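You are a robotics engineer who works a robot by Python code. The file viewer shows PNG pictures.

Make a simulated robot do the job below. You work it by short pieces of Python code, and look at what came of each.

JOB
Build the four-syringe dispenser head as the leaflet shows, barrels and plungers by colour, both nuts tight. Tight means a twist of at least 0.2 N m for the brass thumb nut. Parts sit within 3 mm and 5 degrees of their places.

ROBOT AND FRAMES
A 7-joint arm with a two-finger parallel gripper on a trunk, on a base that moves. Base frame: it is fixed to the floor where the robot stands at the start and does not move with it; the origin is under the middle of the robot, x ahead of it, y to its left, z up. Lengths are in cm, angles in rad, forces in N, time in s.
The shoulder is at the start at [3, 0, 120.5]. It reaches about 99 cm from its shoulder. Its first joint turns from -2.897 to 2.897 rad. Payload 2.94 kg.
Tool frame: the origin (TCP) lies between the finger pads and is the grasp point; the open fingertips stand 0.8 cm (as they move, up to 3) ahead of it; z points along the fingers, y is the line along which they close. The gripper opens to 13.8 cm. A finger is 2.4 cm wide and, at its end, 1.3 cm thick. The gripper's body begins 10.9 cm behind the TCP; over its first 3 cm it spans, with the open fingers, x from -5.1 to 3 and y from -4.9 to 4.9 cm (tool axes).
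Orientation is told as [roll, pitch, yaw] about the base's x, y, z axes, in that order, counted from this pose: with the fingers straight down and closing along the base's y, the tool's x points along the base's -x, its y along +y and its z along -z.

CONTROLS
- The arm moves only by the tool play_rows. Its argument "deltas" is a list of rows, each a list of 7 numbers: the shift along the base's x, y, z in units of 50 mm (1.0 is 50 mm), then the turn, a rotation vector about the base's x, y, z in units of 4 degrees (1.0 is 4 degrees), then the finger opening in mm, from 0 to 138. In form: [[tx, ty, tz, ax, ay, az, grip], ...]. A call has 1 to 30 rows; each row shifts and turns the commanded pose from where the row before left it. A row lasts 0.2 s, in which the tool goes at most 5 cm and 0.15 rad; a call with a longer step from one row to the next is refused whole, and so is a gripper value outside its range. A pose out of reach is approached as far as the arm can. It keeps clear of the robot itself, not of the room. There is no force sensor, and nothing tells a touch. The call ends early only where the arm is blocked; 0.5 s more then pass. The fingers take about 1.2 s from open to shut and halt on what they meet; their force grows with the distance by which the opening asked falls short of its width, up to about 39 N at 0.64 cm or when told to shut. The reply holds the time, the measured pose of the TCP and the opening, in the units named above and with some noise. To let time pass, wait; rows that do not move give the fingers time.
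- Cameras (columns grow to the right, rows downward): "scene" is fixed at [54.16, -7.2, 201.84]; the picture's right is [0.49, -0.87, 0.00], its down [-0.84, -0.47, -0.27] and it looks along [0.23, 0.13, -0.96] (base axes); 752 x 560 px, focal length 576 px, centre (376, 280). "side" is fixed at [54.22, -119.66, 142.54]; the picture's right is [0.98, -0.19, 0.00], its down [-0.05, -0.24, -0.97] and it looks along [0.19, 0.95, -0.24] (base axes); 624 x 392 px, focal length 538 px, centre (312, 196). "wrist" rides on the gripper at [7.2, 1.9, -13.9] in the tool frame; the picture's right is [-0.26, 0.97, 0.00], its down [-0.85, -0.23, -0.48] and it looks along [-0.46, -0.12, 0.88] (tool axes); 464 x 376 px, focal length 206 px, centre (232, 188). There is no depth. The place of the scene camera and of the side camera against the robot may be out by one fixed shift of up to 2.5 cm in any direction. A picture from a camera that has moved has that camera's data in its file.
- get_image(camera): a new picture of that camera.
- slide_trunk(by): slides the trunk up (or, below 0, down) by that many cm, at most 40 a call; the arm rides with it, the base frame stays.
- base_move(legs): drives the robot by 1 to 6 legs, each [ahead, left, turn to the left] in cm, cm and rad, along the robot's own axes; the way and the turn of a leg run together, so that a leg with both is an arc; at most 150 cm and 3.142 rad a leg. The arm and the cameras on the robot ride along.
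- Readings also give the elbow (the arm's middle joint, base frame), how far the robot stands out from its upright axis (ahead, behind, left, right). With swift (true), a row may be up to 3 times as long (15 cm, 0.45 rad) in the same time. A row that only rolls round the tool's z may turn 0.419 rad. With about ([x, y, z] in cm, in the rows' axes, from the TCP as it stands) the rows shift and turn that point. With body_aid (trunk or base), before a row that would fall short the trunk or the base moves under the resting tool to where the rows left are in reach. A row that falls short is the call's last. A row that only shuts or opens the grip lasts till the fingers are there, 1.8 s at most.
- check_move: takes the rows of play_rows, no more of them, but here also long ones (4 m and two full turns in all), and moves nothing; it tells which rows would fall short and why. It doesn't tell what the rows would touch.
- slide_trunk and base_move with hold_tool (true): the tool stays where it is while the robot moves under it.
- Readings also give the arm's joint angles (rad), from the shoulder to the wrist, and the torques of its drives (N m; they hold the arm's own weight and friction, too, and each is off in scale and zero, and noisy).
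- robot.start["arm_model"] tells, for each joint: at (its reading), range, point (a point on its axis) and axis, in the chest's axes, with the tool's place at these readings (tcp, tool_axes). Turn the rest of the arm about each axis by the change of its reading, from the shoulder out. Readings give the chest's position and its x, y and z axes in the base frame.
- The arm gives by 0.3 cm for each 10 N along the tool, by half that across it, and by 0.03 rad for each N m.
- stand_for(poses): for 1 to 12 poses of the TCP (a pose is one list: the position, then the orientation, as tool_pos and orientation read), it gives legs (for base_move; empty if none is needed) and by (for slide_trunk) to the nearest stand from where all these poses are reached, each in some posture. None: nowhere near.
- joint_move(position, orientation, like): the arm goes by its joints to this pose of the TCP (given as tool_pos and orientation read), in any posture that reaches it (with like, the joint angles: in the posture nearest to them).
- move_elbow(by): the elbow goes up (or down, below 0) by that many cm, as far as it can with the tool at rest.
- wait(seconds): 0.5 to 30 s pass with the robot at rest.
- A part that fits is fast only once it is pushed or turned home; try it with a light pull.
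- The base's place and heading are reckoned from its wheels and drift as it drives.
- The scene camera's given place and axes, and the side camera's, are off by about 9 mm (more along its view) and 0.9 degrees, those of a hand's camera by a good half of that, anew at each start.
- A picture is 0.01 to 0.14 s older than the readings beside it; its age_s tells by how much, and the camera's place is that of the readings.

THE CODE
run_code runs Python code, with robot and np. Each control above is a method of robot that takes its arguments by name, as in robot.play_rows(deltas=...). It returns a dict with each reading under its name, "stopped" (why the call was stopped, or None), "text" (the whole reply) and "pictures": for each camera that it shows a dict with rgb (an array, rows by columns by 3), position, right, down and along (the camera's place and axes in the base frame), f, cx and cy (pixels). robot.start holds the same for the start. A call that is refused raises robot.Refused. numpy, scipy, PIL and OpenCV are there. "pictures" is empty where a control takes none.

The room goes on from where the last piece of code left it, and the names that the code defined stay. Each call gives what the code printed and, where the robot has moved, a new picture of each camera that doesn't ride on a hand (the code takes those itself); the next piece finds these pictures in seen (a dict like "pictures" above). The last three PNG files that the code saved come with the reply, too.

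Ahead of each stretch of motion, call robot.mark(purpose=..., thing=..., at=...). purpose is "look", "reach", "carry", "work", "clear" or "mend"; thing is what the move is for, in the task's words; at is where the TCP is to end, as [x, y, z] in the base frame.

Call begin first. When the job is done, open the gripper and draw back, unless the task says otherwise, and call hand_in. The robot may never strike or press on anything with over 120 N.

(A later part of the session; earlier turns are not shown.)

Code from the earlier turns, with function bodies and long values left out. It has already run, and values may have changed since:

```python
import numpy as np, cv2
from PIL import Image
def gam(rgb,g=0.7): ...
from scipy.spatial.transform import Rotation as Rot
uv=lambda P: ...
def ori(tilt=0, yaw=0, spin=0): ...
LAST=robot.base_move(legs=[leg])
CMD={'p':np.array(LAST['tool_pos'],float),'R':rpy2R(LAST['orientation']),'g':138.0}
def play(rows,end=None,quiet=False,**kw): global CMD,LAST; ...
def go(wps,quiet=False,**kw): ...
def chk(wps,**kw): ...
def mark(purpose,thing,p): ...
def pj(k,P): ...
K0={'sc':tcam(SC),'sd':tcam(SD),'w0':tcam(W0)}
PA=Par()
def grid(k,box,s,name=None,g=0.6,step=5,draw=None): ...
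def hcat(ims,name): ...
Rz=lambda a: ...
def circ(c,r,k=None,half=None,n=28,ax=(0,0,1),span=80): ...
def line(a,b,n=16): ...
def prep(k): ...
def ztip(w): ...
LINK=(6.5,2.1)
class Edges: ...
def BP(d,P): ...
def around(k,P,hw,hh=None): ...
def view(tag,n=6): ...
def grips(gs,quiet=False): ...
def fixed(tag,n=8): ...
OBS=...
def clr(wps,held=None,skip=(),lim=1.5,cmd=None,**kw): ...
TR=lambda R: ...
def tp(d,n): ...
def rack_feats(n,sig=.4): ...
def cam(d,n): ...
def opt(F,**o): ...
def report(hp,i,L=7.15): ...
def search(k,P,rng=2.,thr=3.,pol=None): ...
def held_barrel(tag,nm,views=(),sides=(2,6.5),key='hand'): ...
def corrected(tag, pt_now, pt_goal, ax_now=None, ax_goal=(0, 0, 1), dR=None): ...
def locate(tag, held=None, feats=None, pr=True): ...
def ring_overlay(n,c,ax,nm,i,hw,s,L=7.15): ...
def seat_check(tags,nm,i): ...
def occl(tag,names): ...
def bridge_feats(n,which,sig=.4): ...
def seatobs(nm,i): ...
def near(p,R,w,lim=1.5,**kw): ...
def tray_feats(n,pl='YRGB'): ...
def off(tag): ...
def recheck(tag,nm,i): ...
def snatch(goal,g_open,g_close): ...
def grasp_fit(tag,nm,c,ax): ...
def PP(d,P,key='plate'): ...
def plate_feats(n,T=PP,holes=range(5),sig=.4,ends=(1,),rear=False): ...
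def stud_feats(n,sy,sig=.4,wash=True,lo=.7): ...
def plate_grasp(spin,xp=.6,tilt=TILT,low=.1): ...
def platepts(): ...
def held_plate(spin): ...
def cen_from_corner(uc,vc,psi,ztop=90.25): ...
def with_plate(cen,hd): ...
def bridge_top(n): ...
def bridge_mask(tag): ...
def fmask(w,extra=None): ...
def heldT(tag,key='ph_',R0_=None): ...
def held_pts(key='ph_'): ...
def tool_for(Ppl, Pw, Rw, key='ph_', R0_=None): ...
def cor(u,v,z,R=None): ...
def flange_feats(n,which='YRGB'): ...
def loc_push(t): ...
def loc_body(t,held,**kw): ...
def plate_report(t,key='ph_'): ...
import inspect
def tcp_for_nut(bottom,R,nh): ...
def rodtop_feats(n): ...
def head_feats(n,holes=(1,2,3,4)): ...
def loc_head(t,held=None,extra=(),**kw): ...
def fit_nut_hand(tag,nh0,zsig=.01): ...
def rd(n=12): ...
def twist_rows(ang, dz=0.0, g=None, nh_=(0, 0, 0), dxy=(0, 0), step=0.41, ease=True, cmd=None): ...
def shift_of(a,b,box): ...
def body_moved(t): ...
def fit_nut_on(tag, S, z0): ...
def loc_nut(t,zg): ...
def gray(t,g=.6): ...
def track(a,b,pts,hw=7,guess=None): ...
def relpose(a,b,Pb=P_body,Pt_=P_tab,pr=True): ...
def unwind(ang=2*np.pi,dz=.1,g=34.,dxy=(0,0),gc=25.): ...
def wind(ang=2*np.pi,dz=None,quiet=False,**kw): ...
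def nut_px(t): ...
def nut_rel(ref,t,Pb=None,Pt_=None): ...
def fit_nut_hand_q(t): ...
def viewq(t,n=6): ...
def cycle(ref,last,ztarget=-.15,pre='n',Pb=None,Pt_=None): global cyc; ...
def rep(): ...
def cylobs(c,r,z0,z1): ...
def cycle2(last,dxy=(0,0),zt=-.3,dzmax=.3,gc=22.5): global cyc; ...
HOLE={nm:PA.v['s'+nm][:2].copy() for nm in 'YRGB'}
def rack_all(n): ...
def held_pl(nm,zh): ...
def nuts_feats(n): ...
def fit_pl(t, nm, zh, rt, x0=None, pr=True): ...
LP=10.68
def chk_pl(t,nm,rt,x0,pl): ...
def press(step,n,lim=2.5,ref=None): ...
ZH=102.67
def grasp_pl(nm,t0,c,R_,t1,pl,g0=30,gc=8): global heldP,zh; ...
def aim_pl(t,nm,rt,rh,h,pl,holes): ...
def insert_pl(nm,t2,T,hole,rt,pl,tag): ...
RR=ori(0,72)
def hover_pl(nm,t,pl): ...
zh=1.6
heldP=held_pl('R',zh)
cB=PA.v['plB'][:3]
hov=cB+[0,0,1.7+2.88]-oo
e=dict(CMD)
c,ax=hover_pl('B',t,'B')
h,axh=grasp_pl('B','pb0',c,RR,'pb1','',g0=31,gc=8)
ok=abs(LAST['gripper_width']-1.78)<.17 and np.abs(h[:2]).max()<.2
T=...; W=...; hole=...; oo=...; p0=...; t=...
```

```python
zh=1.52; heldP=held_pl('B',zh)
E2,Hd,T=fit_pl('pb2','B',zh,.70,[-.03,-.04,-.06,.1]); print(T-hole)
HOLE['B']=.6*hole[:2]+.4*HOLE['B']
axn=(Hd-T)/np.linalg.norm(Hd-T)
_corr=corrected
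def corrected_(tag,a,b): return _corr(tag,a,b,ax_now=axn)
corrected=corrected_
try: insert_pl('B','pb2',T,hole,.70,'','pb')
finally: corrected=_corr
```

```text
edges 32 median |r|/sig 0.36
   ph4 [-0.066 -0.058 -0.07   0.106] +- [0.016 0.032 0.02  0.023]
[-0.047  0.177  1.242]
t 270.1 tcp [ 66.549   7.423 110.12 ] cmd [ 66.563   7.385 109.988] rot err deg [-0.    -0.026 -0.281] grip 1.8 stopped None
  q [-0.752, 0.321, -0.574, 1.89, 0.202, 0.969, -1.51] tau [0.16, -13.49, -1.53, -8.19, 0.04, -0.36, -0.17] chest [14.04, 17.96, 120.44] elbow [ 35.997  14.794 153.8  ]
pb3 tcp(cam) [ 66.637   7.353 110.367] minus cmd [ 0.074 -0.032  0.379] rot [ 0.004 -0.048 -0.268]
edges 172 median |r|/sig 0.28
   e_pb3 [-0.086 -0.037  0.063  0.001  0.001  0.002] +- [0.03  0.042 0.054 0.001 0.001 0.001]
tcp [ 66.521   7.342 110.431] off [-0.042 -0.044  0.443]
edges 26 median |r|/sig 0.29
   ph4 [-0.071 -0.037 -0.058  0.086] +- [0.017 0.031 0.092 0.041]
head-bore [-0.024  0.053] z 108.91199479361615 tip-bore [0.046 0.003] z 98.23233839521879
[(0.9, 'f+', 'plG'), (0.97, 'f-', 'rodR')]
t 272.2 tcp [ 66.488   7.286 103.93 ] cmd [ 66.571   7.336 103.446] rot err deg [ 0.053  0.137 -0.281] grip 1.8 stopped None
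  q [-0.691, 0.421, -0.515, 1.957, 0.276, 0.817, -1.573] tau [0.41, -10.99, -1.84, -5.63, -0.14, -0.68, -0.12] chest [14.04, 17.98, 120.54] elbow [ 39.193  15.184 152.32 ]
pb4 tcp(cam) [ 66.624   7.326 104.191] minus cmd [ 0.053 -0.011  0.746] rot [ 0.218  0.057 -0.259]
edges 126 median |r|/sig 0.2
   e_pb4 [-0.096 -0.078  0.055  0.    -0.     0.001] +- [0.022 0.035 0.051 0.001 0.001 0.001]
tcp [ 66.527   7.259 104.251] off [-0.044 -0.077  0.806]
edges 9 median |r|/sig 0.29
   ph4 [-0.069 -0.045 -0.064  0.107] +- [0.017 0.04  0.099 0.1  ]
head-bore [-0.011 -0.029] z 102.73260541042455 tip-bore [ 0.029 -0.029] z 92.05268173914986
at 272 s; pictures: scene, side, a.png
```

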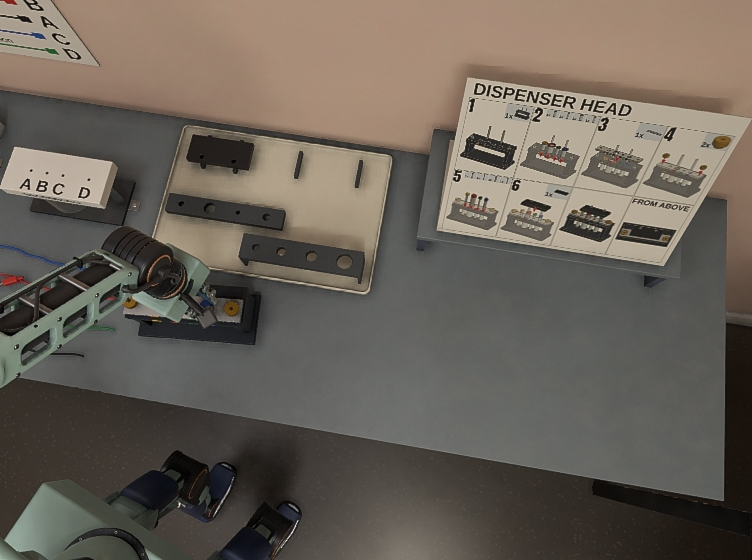

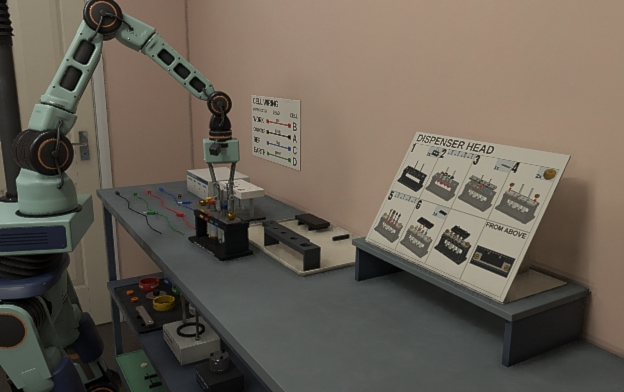

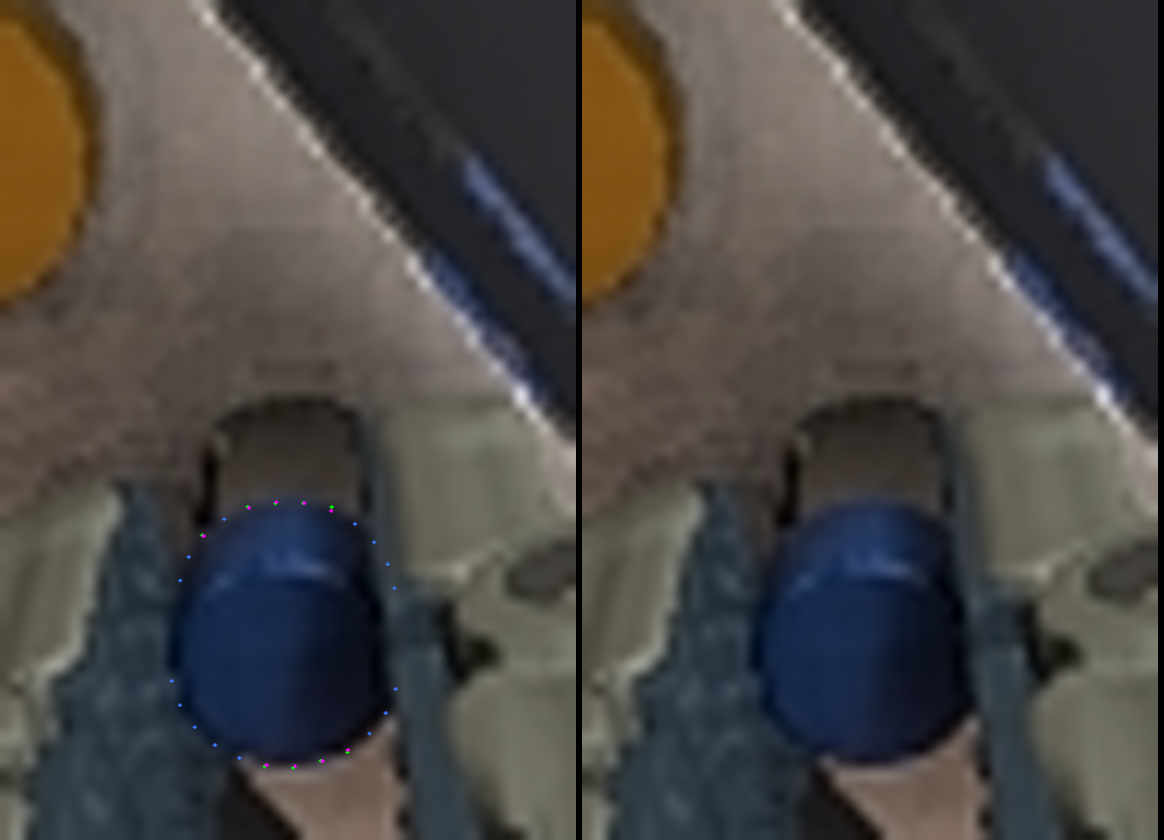

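```python
OBS['plB']=cylobs(HOLE['B'],.9,99.4,ZH)
PA.add('pu',np.array([101.4,15.95,91.55,0.0]),[.5,.5,.3,.05])       # centre of top, yaw
PA.add('pud',np.array([2.85,6.65,1.2,-1.9,.45]),[.4,.4,.3,.3,.1])    # half width, half length, thickness, holes' x, hole r
def PU(d,P): b=d['pu']; return np.asarray(P,float)@Rz(b[3]).T+b[:3]
def pusher_feats(n,T=PU,sig=.4,sides=((1,0),(-1,0),(0,1),(0,-1)),holes=(1,-1),inner=True):
    F=[]; D=lambda d:d['pud']
    for sy in holes: F.append((n,lambda d,k,sy=sy:circ(T(d,[D(d)[3],sy*3.4,0]),D(d)[4],n=14,ax=T(d,[0,0,1])-T(d,[0,0,0])),sig))
    def edge(d,k,sx,sy,which):
        b,a,th=D(d)[:3]; mid=[sx*b,sy*a,0]
        facing=(k['p']-T(d,mid))@(T(d,[sx,sy,0])-T(d,[0,0,0]))>0
        z=-th if (facing and which==0) else 0
        if sx: return line(*T(d,[[sx*b,y*(a-.4),z] for y in(-1,1)]),16)
        return line(*T(d,[[x*(b-.4),sy*a,z] for x in(-1,1)]),8)
    for sx,sy in sides:
        F.append((n,lambda d,k,sx=sx,sy=sy:edge(d,k,sx,sy,0),sig))
        k=cam(PA.v,n); b,a,th=PA.v['pud'][:3]
        dirv=k['p']-T(PA.v,[sx*b,sy*a,0]); nrm=T(PA.v,[sx,sy,0])-T(PA.v,[0,0,0])
        if inner and dirv@nrm/np.linalg.norm(dirv)>.3: F.append((n,lambda d,k,sx=sx,sy=sy:edge(d,k,sx,sy,1),sig*1.5))
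    return F
VS=['pg0','pg1','py0','py1','pr0','pb0','pr2','pb2','pg2']
F=[]
for t in VS: F+=opt(pusher_feats(t),mask=K0[t]['mask'])
EP=Edges(F); EP.fit(PA,['pu','pud'],rngs=(5,3,2,1.3,1.))
ims=[EP.draw(PA.v,t,around(cam(PA.v,t),PA.v['pu'][:3],45,65),5) for t in('pg0','pg1','py0')]; hcat(ims,'a.png')
ims=[EP.draw(PA.v,t,around(cam(PA.v,t),PA.v['pu'][:3],45,65),5) for t in('py1','pr0','pr2')]; hcat(ims,'b.png')
```

```text
edges 654 median |r|/sig 0.39
   pu [101.427  16.035  91.438   0.002] +- [0.009 0.006 0.013 0.001]
   pud [ 2.911  6.608  1.298 -1.961  0.433] +- [0.007 0.007 0.021 0.009 0.005]
at 272 s; pictures: a.png, b.png
```

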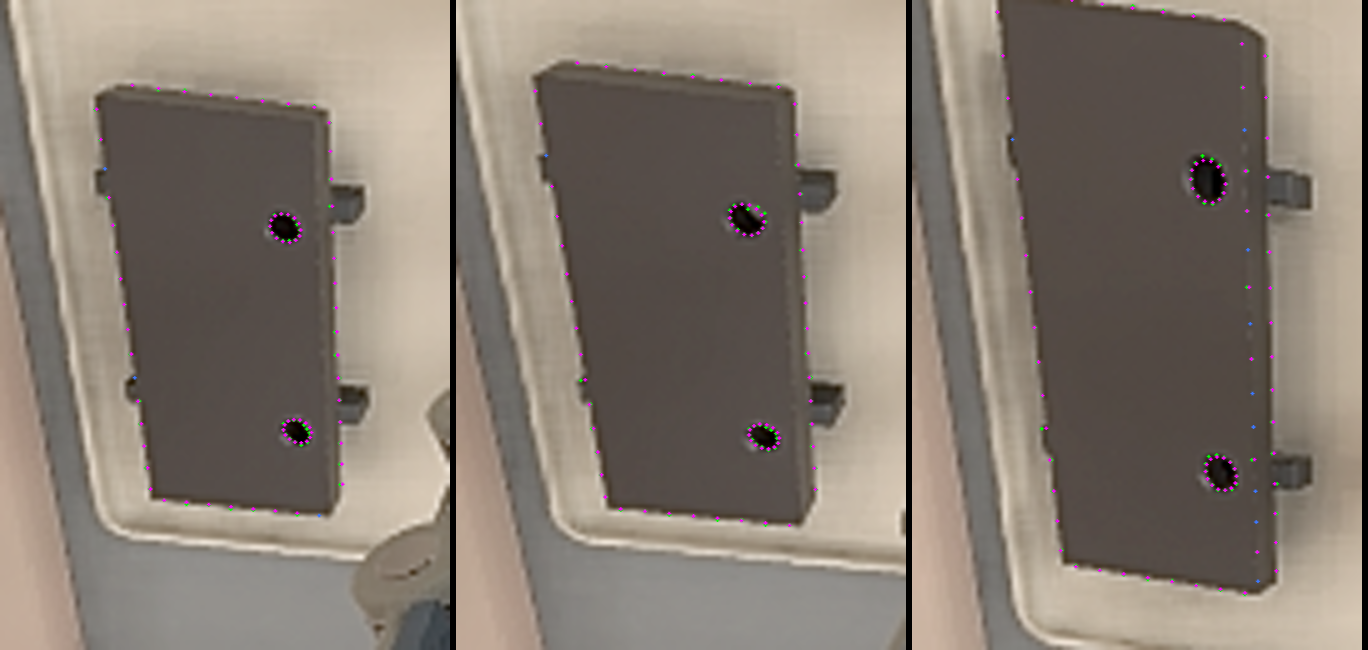

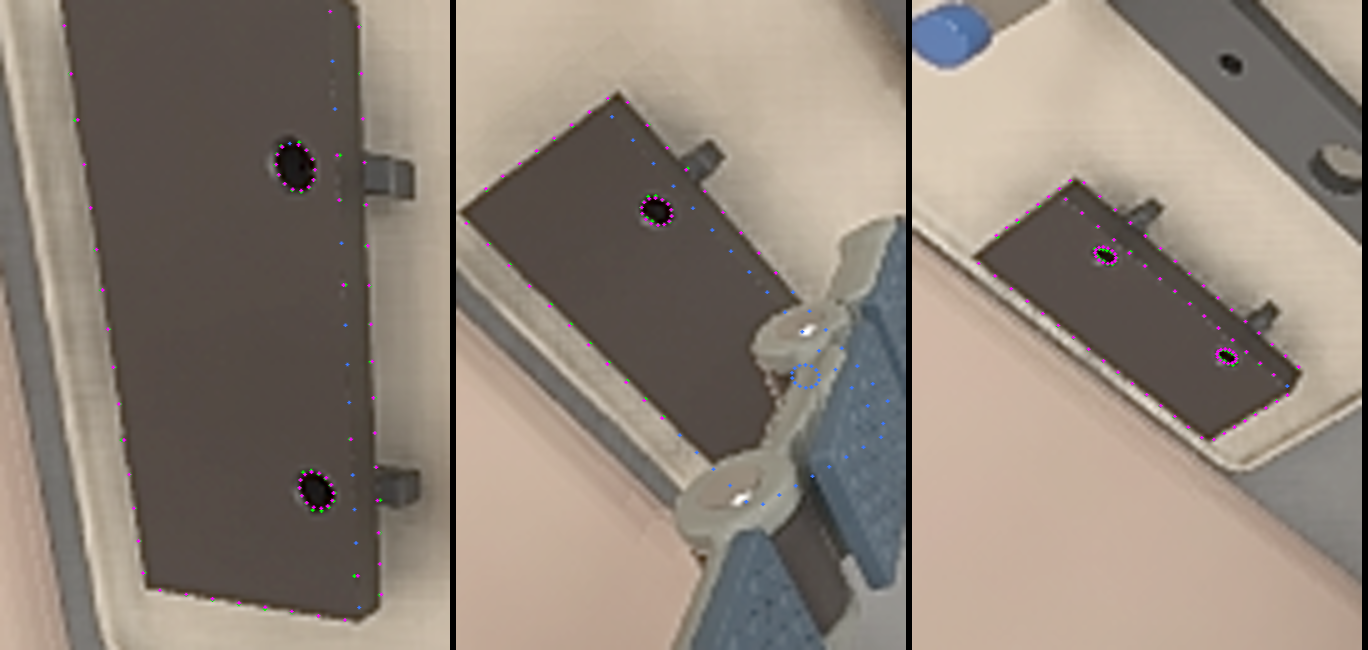

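```python
print([ (w,round(float(ztip(w)),2)) for w in(13.79,13.5,13.2,13,12.6)],LINK)
pu=PA.v['pu']; pd_=PA.v['pud']; TH=26
Rp=ori(TH,np.degrees(pu[3])); zt=ztip(13.2); zax=TR(Rp)[:,2]
cen=pu[:3]-[0,0,pd_[2]/2]
tipz=89.95; back=(cen[2]-tipz)/np.cos(np.radians(TH)); Pg=cen+zax*(back-zt); print('TCP at grasp',Pg)
for w in(13.8,13.2): print(w,near(Pg,TR(Rp),w,lim=3,skip=('pusher',)))
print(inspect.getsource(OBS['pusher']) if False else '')
p0=uv(CMD['p']); oo=np.array([-.08,-.08,.35])
hovP=Pg+[0,0,3.2]
W1=[(p0+[0,0,3.1],None,24),(p0+[.3,0,5.3],RR,24),((76,9,109.),ori(6,52),70),((92,14,103.5),ori(22,10),138),(hovP+[-.8,0,2.]-oo,Rp,138),(hovP-oo,Rp,138,8)]
chk(W1+[(Pg-oo,Rp,138)])
byaw=np.degrees(PA.v['body'][3]); cF=BP(PA.v,[3.628+pd_[3],0,0]); cF[2]=ZH+.03+pd_[2]/2
for sgn in(-1,1):
    hd=byaw+180*sgn; Rf=ori(TH,hd); Pf=cF+TR(Rf)[:,2]*(back-zt)
    W2=[(Pg+[0,0,3],Rp,120),((94,15.5,104),ori(TH,hd*.08),120),((84,14.5,110),ori(TH,hd*.4),120),((73,13,109.5),ori(TH,hd*.75),120),(Pf+[0,0,4.5],Rf,120),(Pf,Rf,120)]
    print(sgn,Pf); chk(W1+[(Pg-oo,Rp,138)]+W2)
    print(near(Pf,TR(Rf),13.2,lim=2.5))
```

```text
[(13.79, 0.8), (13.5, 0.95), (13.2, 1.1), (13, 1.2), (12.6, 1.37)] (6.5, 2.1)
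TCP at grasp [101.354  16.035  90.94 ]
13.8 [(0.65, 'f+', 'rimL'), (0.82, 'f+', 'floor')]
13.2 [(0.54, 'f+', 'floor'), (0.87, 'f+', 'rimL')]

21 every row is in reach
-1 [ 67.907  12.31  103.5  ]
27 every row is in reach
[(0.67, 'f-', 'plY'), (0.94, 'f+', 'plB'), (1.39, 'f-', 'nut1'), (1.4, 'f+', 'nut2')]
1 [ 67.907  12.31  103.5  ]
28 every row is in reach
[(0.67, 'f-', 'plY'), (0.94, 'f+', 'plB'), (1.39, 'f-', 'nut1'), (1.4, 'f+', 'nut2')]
at 272 s; pictures: scene, side
```

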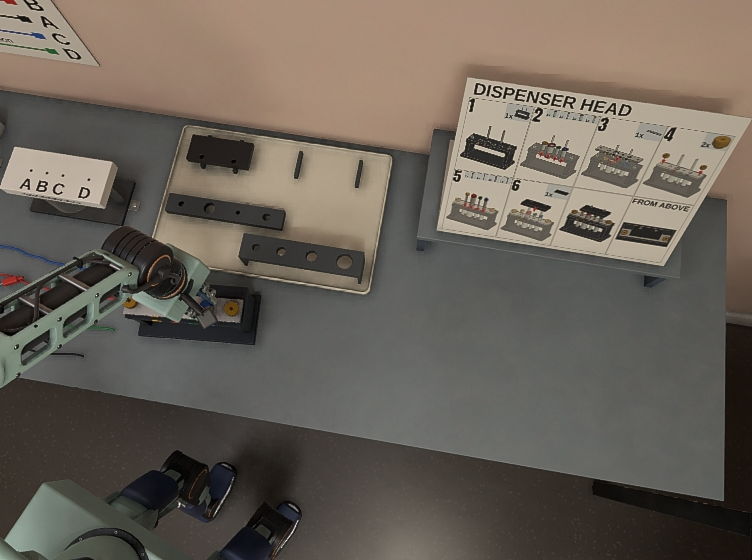

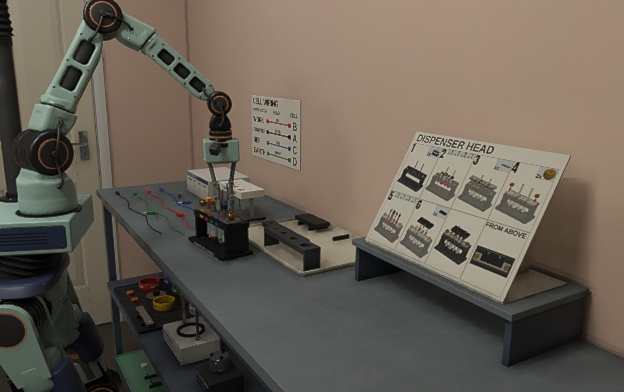

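```python
e=dict(CMD); e['g']=24.; e['p']=CMD['p']+[0,0,.35]
# the record of the aim's rotation: re-base on the small tilt given for the blue plunger
W1=[(p0+[0,0,3.1],None,24),(p0+[.3,0,5.3],RR,24),((76,9,109.3),ori(6,52),60),((92,14,103.5),ori(22,10),138),(hovP+[-.8,0,2.]-oo,Rp,138),(hovP-oo,Rp,138,8)]
clr(W1,lim=1.5,cmd=e)
mark('clear','blue plunger',p0+[0,0,5.5])
play([[0,0,.045,0,0,0,8],[0,0,.025,0,0,0,24],[0,0,0,0,0,0,24]],e,quiet=True); rep()
mark('reach','pusher plate',Pg)
go(W1,speed=15,wspeed=.65)
t='u0'; view(t); fixed(t)
Image.fromarray(cv2.resize(gam(K0[t]['rgb'],.6),None,fx=2.5,fy=2.5,interpolation=cv2.INTER_CUBIC)).save('a.png')
hcat([grid(K0['sd_u0'],(190,190,250,235),12),grid(K0['sc_u0'],(115,270,270,350),5)],'b.png')
```

```text
20 rows; near: [((0.28, 'f-', 0), 'plB'), ((0.85, 'f+', 0), 'plG'), ((0.93, 'f-', 0), 'rodR'), ((1.0, 'f-', 19), 'pusher'), ((1.49, 'f-', 0), 'nut2')]
t 273.0 tau [-0.02, -14.26, -2.12, -7.06, -0.13, -0.15, -0.11] q7 -1.571 yaw err -0.28 grip 2.45 tcp [ 66.507   7.279 103.94 ]
t 277.0 tcp [101.389  16.179  93.95 ] cmd [101.434  16.115  93.79 ] rot err deg [0.206 0.389 0.003] grip 13.81 stopped None
  q [-0.66, 1.271, -0.642, 0.831, 0.78, 0.761, -0.25] tau [-0.36, -25.89, -3.68, -7.66, 0.18, -0.85, -0.17] chest [14.14, 18.07, 120.52] elbow [ 56.456  19.89  128.75 ]
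u0 tcp(cam) [101.578  16.195  94.17 ] minus cmd [0.144 0.08  0.38 ] rot [ 0.128  0.224 -0.137]
at 277 s; pictures: scene, side, a.png, b.png
```

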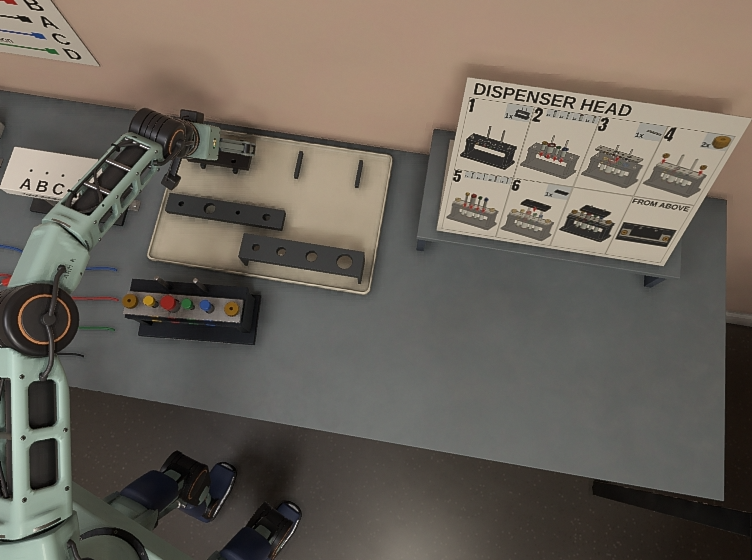

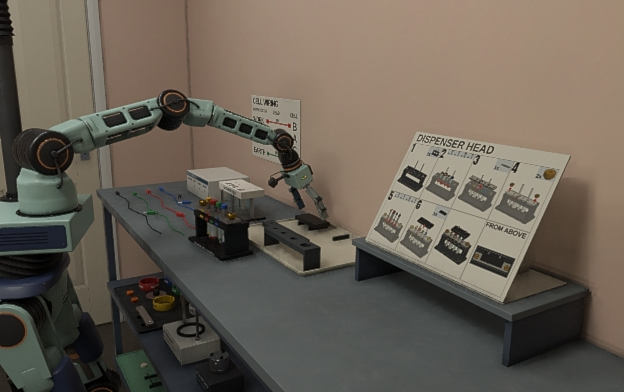

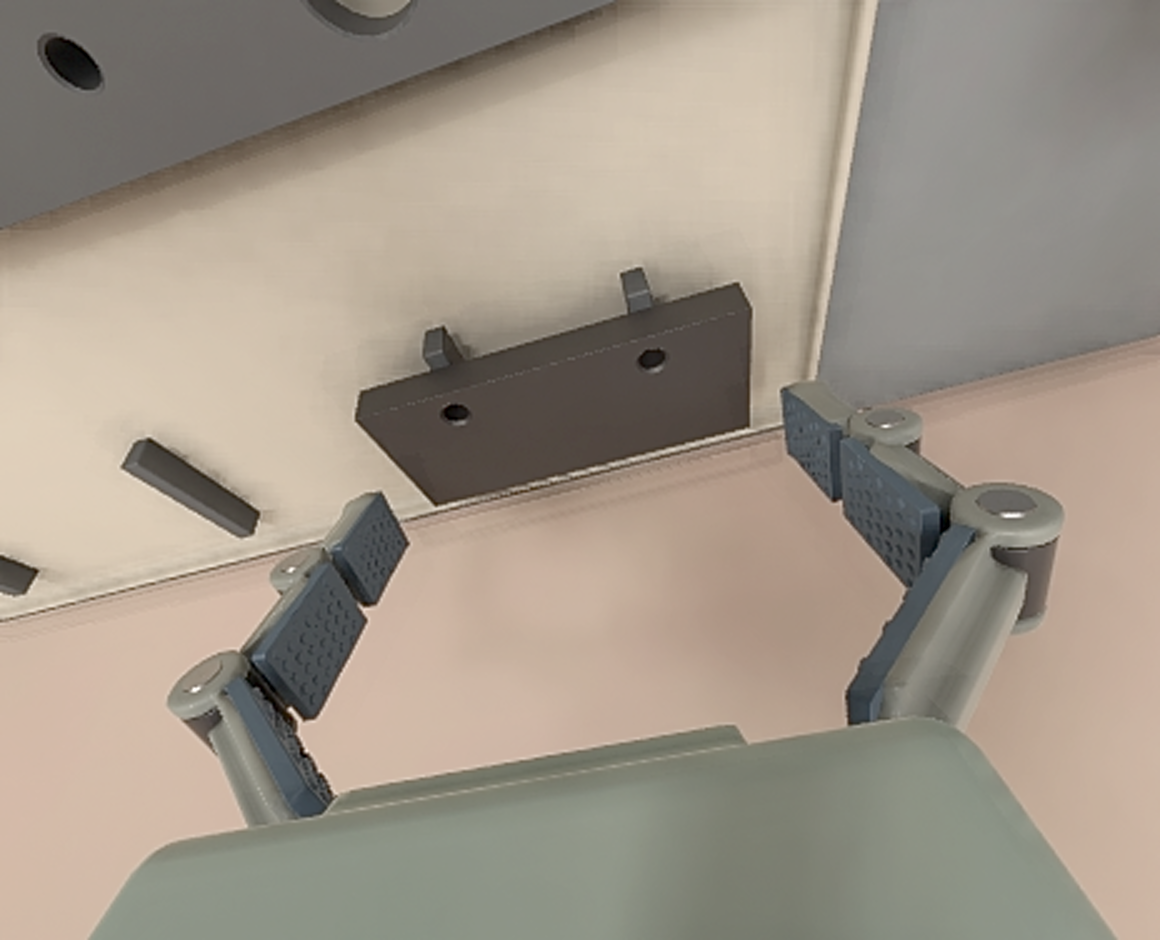

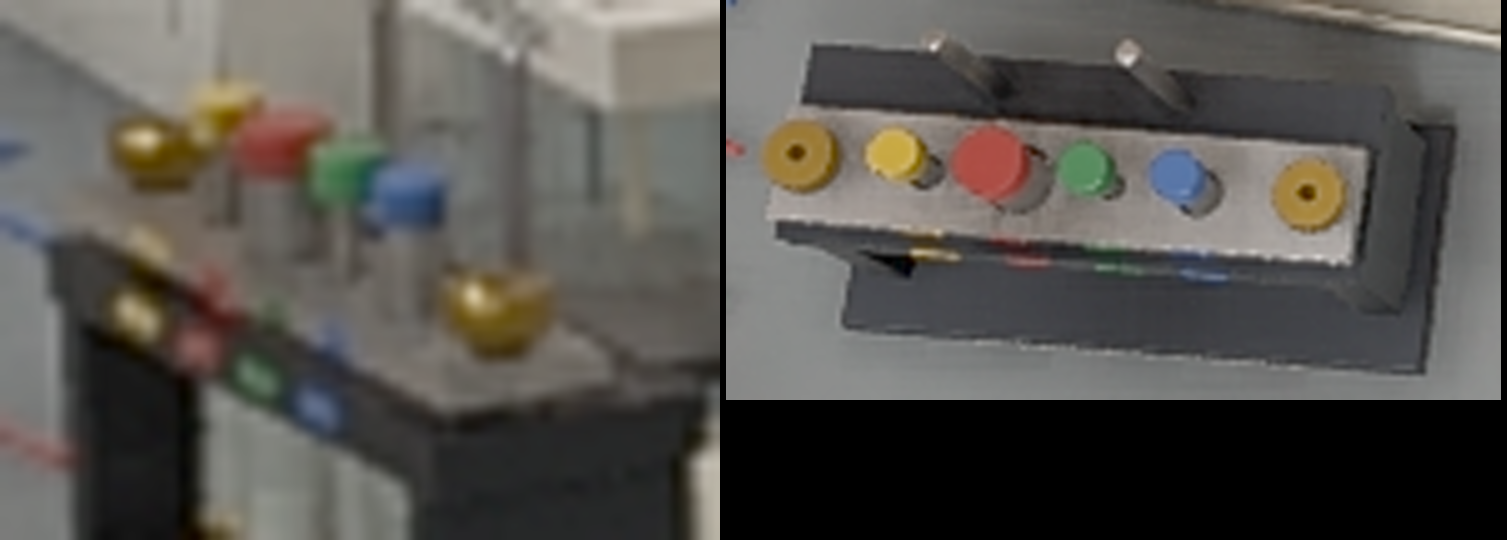

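```python
t='u0'
E=locate(t,feats=pusher_feats(t)+rack_feats(t)[:1])
p,R=tp(PA.v,t); print(p,off(t),np.degrees(Rot.from_matrix(R@TR(Rp).T).as_rotvec()))
k=cam(PA.v,t); zt0=ztip(13.8)
fp=[np.array([[x,s*6.9,z] for x in(-1.15,1.15) for z in(zt0,zt0-2.7)])@R.T+p for s in(1,-1)]
E.draw(PA.v,t,(120,90,380,260),5,'a.png')
grid(k,(120,120,380,260),5,'b.png',draw=[(pj(k,f),(255,0,0)) for f in fp])
print('ends in tool',[np.round(R.T@(PU(PA.v,[0,s*pd_[1],-.65])-p),2) for s in(1,-1)])
```

```text
edges 106 median |r|/sig 0.3
   e_u0 [-0.09  -0.039 -0.049 -0.     0.001  0.001] +- [0.019 0.028 0.026 0.001 0.002 0.001]
[101.478  16.174  94.104] [0.044 0.059 0.313] [ 0.125  0.298 -0.06 ]
ends in tool [array([1.5 , 6.46, 2.97]), array([ 1.47, -6.75,  2.95])]
at 277 s; pictures: a.png, b.png
```

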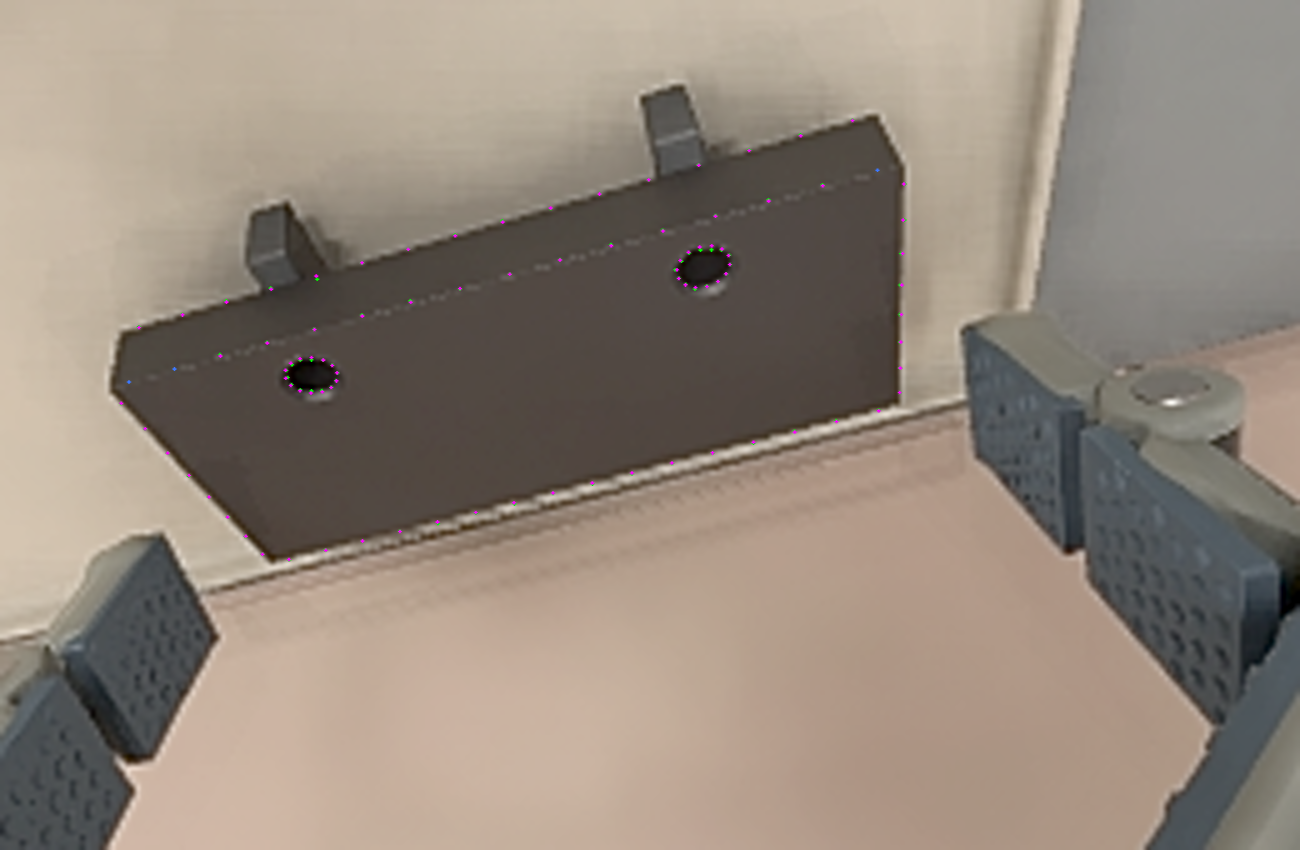

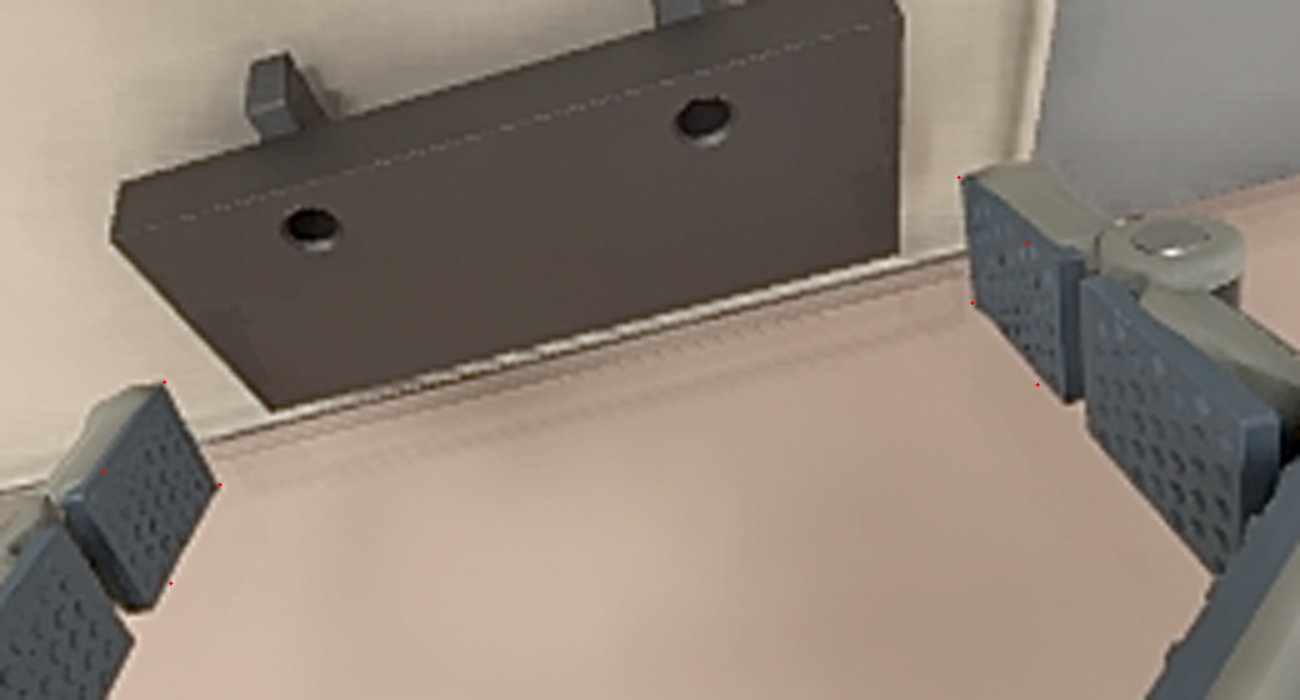

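```python
dR=TR(Rp)@R.T
pc,Rc=corrected('u0',p,Pg,dR=dR); print(pc)
go([(pc+[0,0,2.3],Rc,138),(pc,Rc,138)],speed=4.5)
t='u1'; viewq(t,4); E=locate(t,feats=pusher_feats(t,sides=((1,0),(-1,0)))+rack_feats(t)[:1]); p,R=tp(PA.v,t); print(p-Pg,off(t))
if np.abs(p-Pg).max()<.25:
    grips([118]); t='u2'; view(t); fixed(t)
Image.fromarray(cv2.resize(gam(K0[t]['rgb'],.6),None,fx=2.5,fy=2.5,interpolation=cv2.INTER_CUBIC)).save('a.png')
```

```text
[101.31   15.976  90.627]
t 278.6 tcp [101.18   15.957  90.63 ] cmd [101.31   15.976  90.627] rot err deg [ 0.382  0.172 -0.03 ] grip 13.81 stopped None
  q [-0.654, 1.304, -0.609, 0.857, 0.794, 0.688, -0.279] tau [0.22, -25.43, -3.62, -7.56, 0.17, -0.82, -0.2] chest [14.14, 18.06, 120.52] elbow [ 56.687  19.998 127.33 ]
edges 87 median |r|/sig 0.71
   e_u1 [-0.059  0.019  0.137 -0.     0.001  0.001] +- [0.012 0.026 0.027 0.001 0.002 0.001]
[-0.274  0.005  0.025] [-0.229  0.064  0.338]
at 279 s; pictures: scene, side, a.png
```

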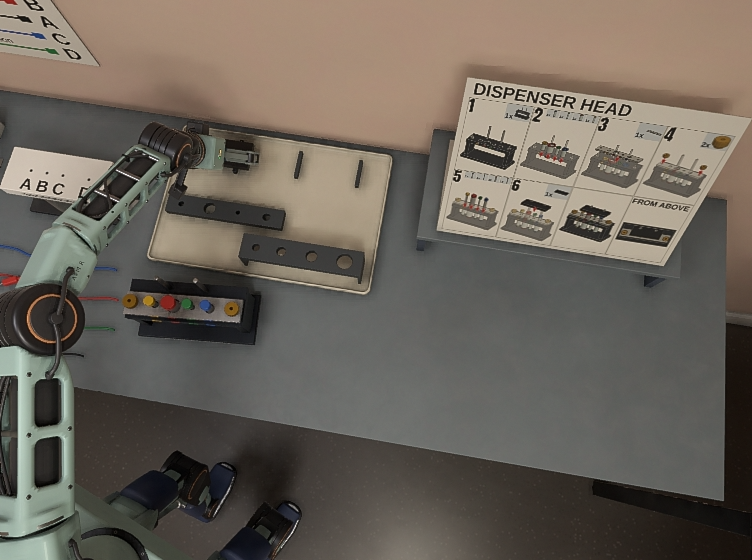

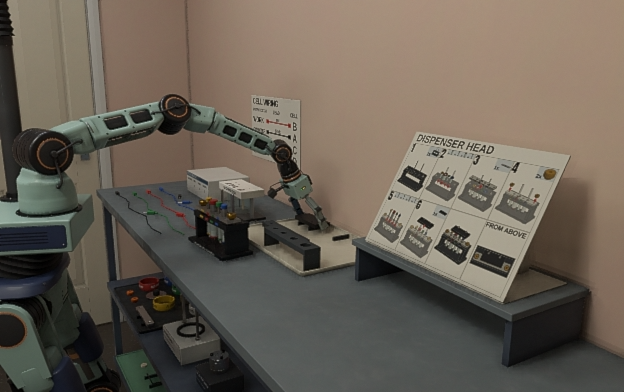

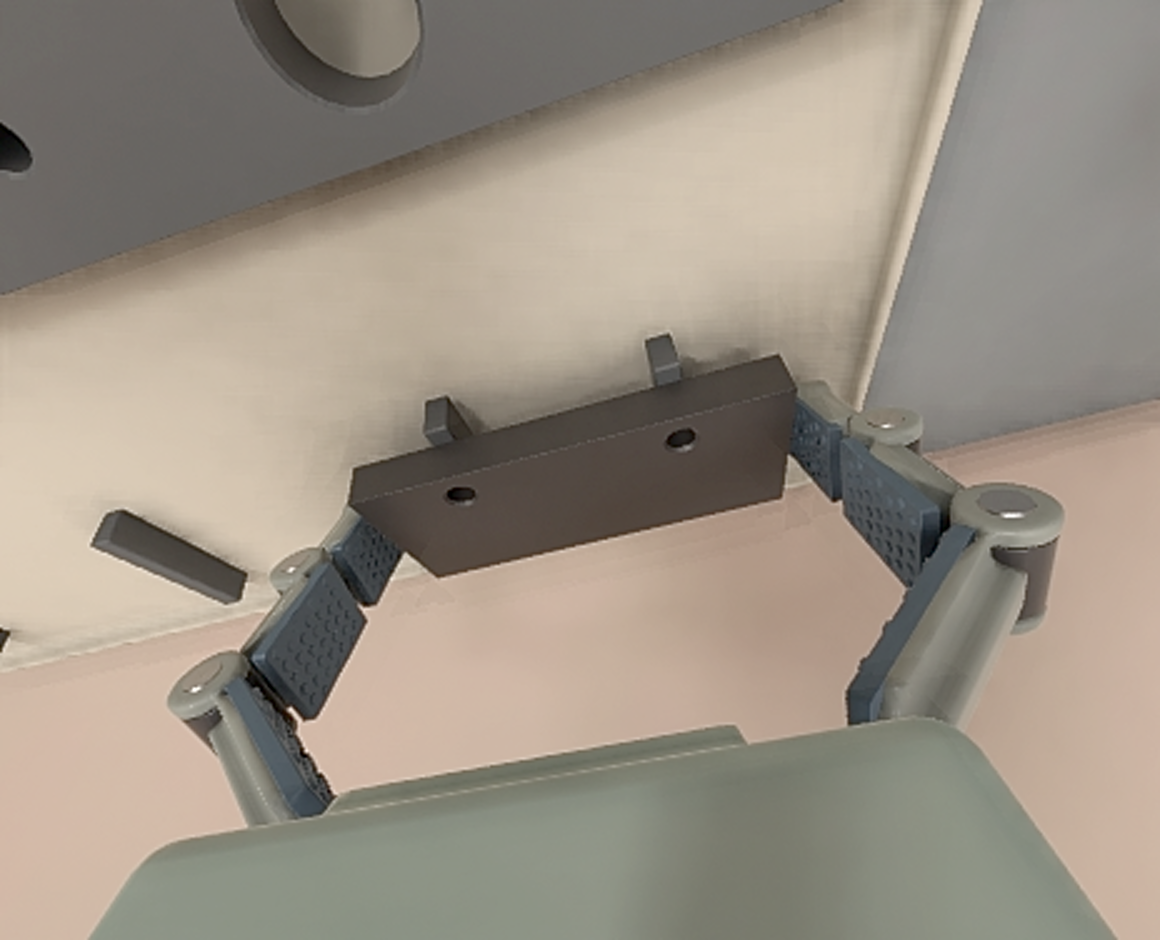

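```python
grips([118]); t='u2'; view(t); fixed(t)
E=locate(t,feats=pusher_feats(t)+rack_feats(t)[:1]); p,R=tp(PA.v,t); print(p-Pg,off(t))
Image.fromarray(cv2.resize(gam(K0[t]['rgb'],.6),None,fx=2.5,fy=2.5,interpolation=cv2.INTER_CUBIC)).save('a.png')
E.draw(PA.v,t,(120,110,380,260),5,'b.png')
# did the plate move as it was gripped?
pts=np.array([(778,355),(795,390),(353,468),(352,502),(440,576),(783,497),(460,495),(681,438),(437,400),(660,340),(118,514),(243,580),(380,76)])/2.5
print(np.round(track('u1','u2',pts,hw=5)-np.c_[pts,np.zeros(len(pts))],2))
```

```text
t 279.6 tcp [101.174  15.938  90.78 ] cmd [101.31   15.976  90.627] rot err deg [ 0.125 -0.001  0.073] grip 13.19 stopped None
  q [-0.66, 1.302, -0.614, 0.859, 0.791, 0.686, -0.274] tau [0.39, -24.22, -3.07, -6.54, 0.13, -0.68, -0.16] chest [14.12, 18.05, 120.52] elbow [ 56.482  19.785 127.07 ]
u2 tcp(cam) [101.19   15.994  91.058] minus cmd [-0.12   0.017  0.43 ] rot [-0.139 -0.045 -0.122]
edges 95 median |r|/sig 0.46
   e_u2 [ 0.021  0.041 -0.112  0.     0.001 -0.   ] +- [0.011 0.024 0.026 0.001 0.002 0.001]
[-0.151 -0.001 -0.006] [-0.106  0.058  0.307]
[[-0.27  0.22  1.  ]
 [-0.82  0.24  0.87]
 [ 0.25 -0.76  0.99]
 [ 0.35 -1.45  0.96]
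 [ 0.17 -1.02  1.  ]
 [-0.53  0.07  0.99]
 [ 0.03 -0.75  0.99]
 [-0.29 -0.13  1.  ]
 [ 0.53 -0.7   0.99]
 [ 0.05 -0.14  1.  ]
 [ 1.25 -1.63  1.  ]
 [ 0.77 -1.39  0.99]
 [ 1.12  0.18  1.  ]]
at 280 s; pictures: scene, side, a.png, b.png
```

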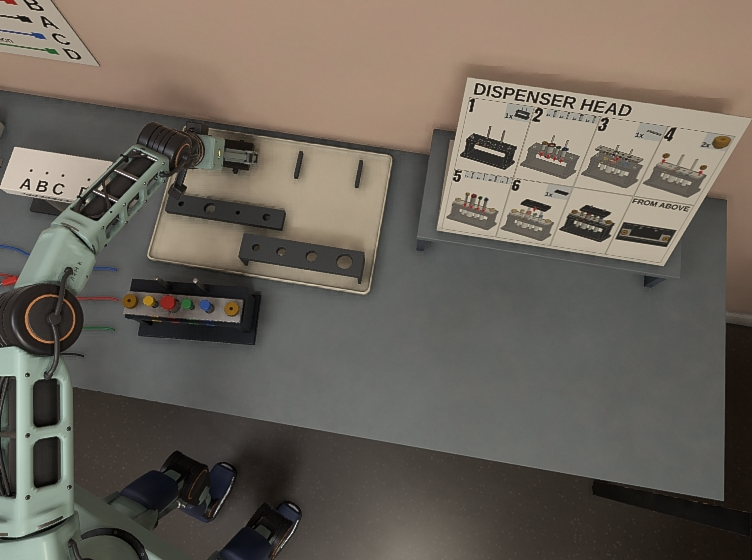

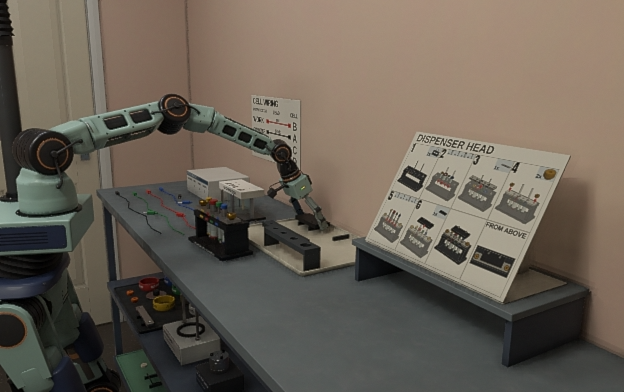

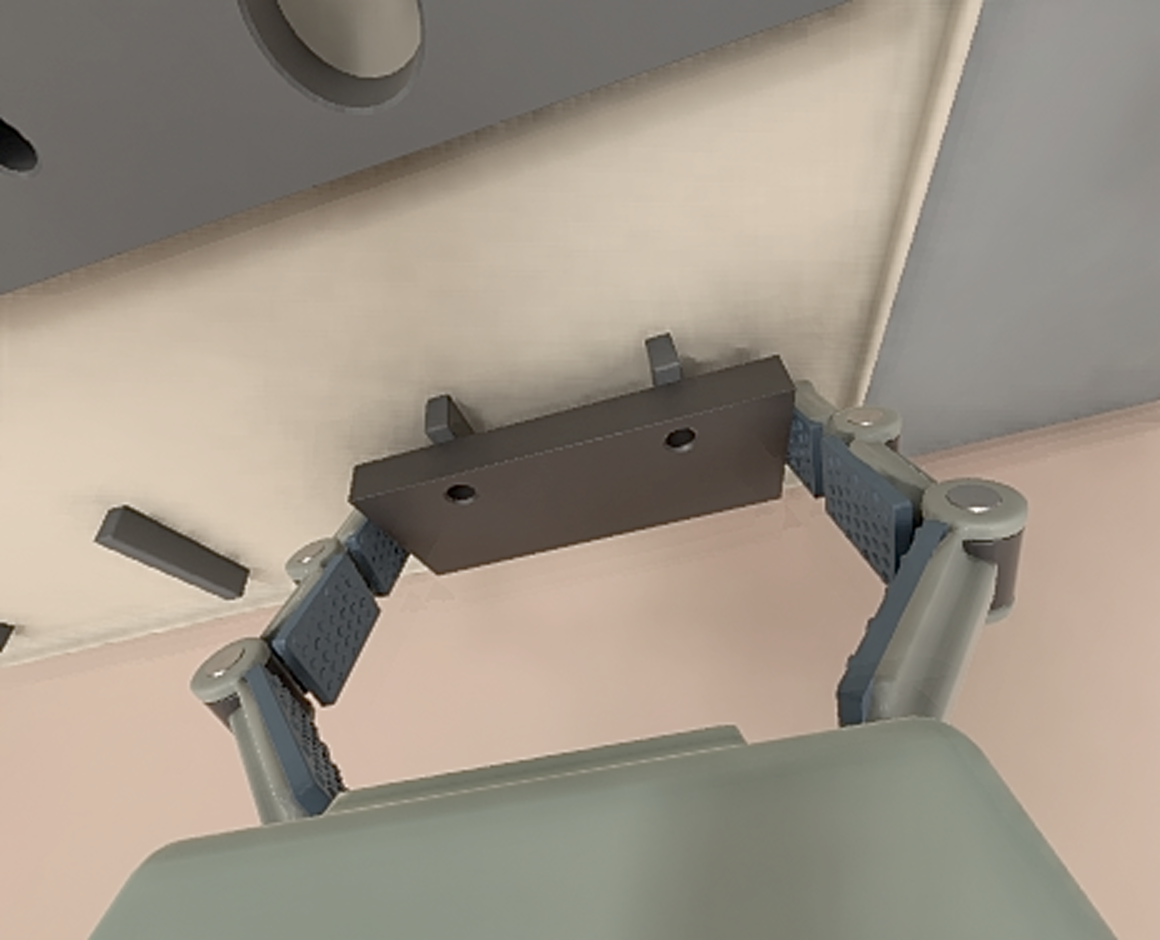

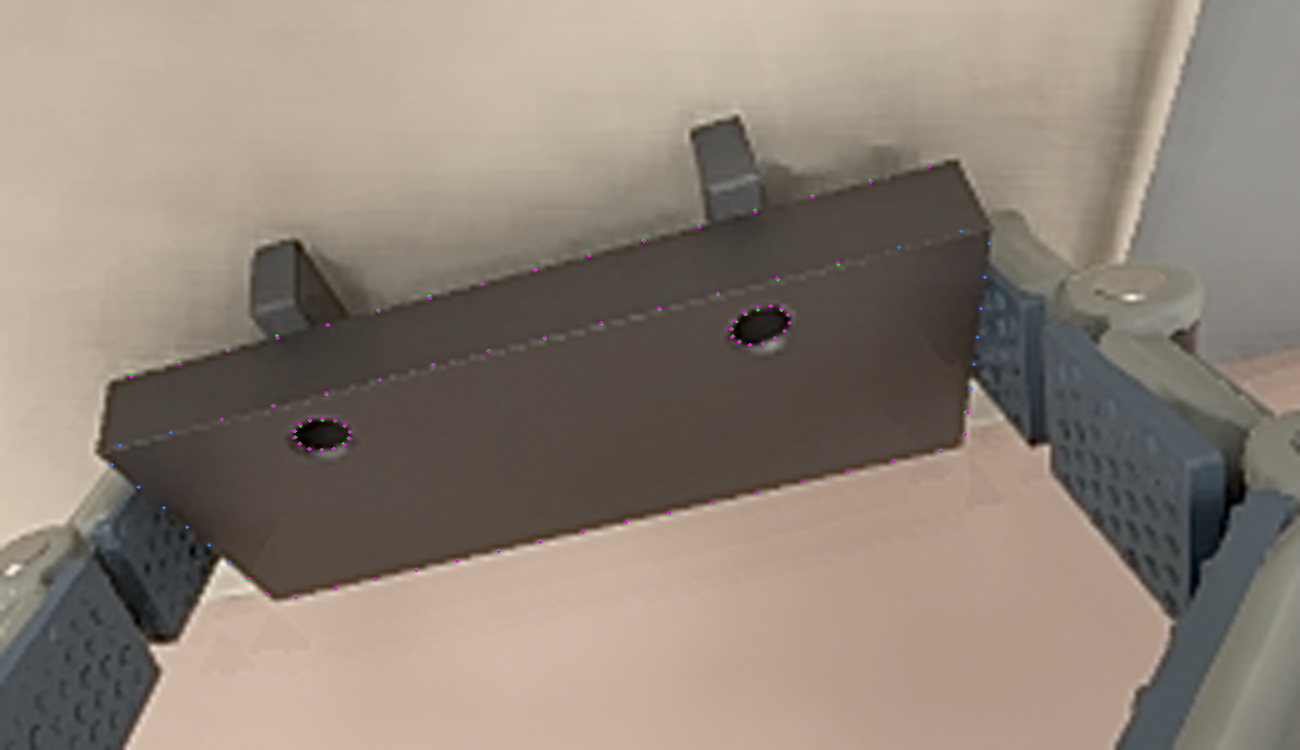

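```python
PA.add('hx',np.array([-1.9,3.4,.55,.44,.11]),[.15,.05,.08,.04,.05])  # x, half spacing, rim r, bore r, chamfer depth
def hole_feats(n,T=PU,sig=.3):
    F=[]; up=lambda d:T(d,[0,0,1])-T(d,[0,0,0])
    for sy in(1,-1):
        C=lambda d,z,sy=sy:T(d,[d['hx'][0],sy*d['hx'][1],z])
        F.append((n,lambda d,k,C=C:circ(C(d,0),d['hx'][2],k,'near',14,up(d),50),sig))
        F.append((n,lambda d,k,C=C:circ(C(d,-d['hx'][4]),d['hx'][3],k,'far',14,up(d),55),sig))
    return F
def hole_over(t,T=PU,s=22):
    k=cam(PA.v,t); d=PA.v; ims=[]; up=T(d,[0,0,1])-T(d,[0,0,0])
    for sy in(1,-1):
        C=lambda z:T(d,[d['hx'][0],sy*d['hx'][1],z])
        ims.append(grid(k,around(k,C(0),10),s,g=.45,draw=[(pj(k,circ(C(0),d['hx'][2],n=20,ax=up)),(255,0,0)),(pj(k,circ(C(-d['hx'][4]),d['hx'][3],n=20,ax=up)),(0,255,0))]))
    return np.vstack(ims)
hcat([hole_over(t,s=18) for t in('py0','py1','u0','u2')],'a.png')
F=[]
for t in('py0','py1','pg1','pr0','u0','u1','u2'): F+=opt(hole_feats(t),mask=K0[t]['mask'])
Edges(F).fit(PA,['hx'],rngs=(1.3,1,.8))
hcat([hole_over(t,s=18) for t in('py0','py1','u0','u2')],'b.png')
```

```text
edges 181 median |r|/sig 0.6
   hx [-1.959  3.421  0.424  0.452  0.037] +- [0.013 0.006 0.012 0.014 0.012]
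at 280 s; pictures: a.png, b.png
```

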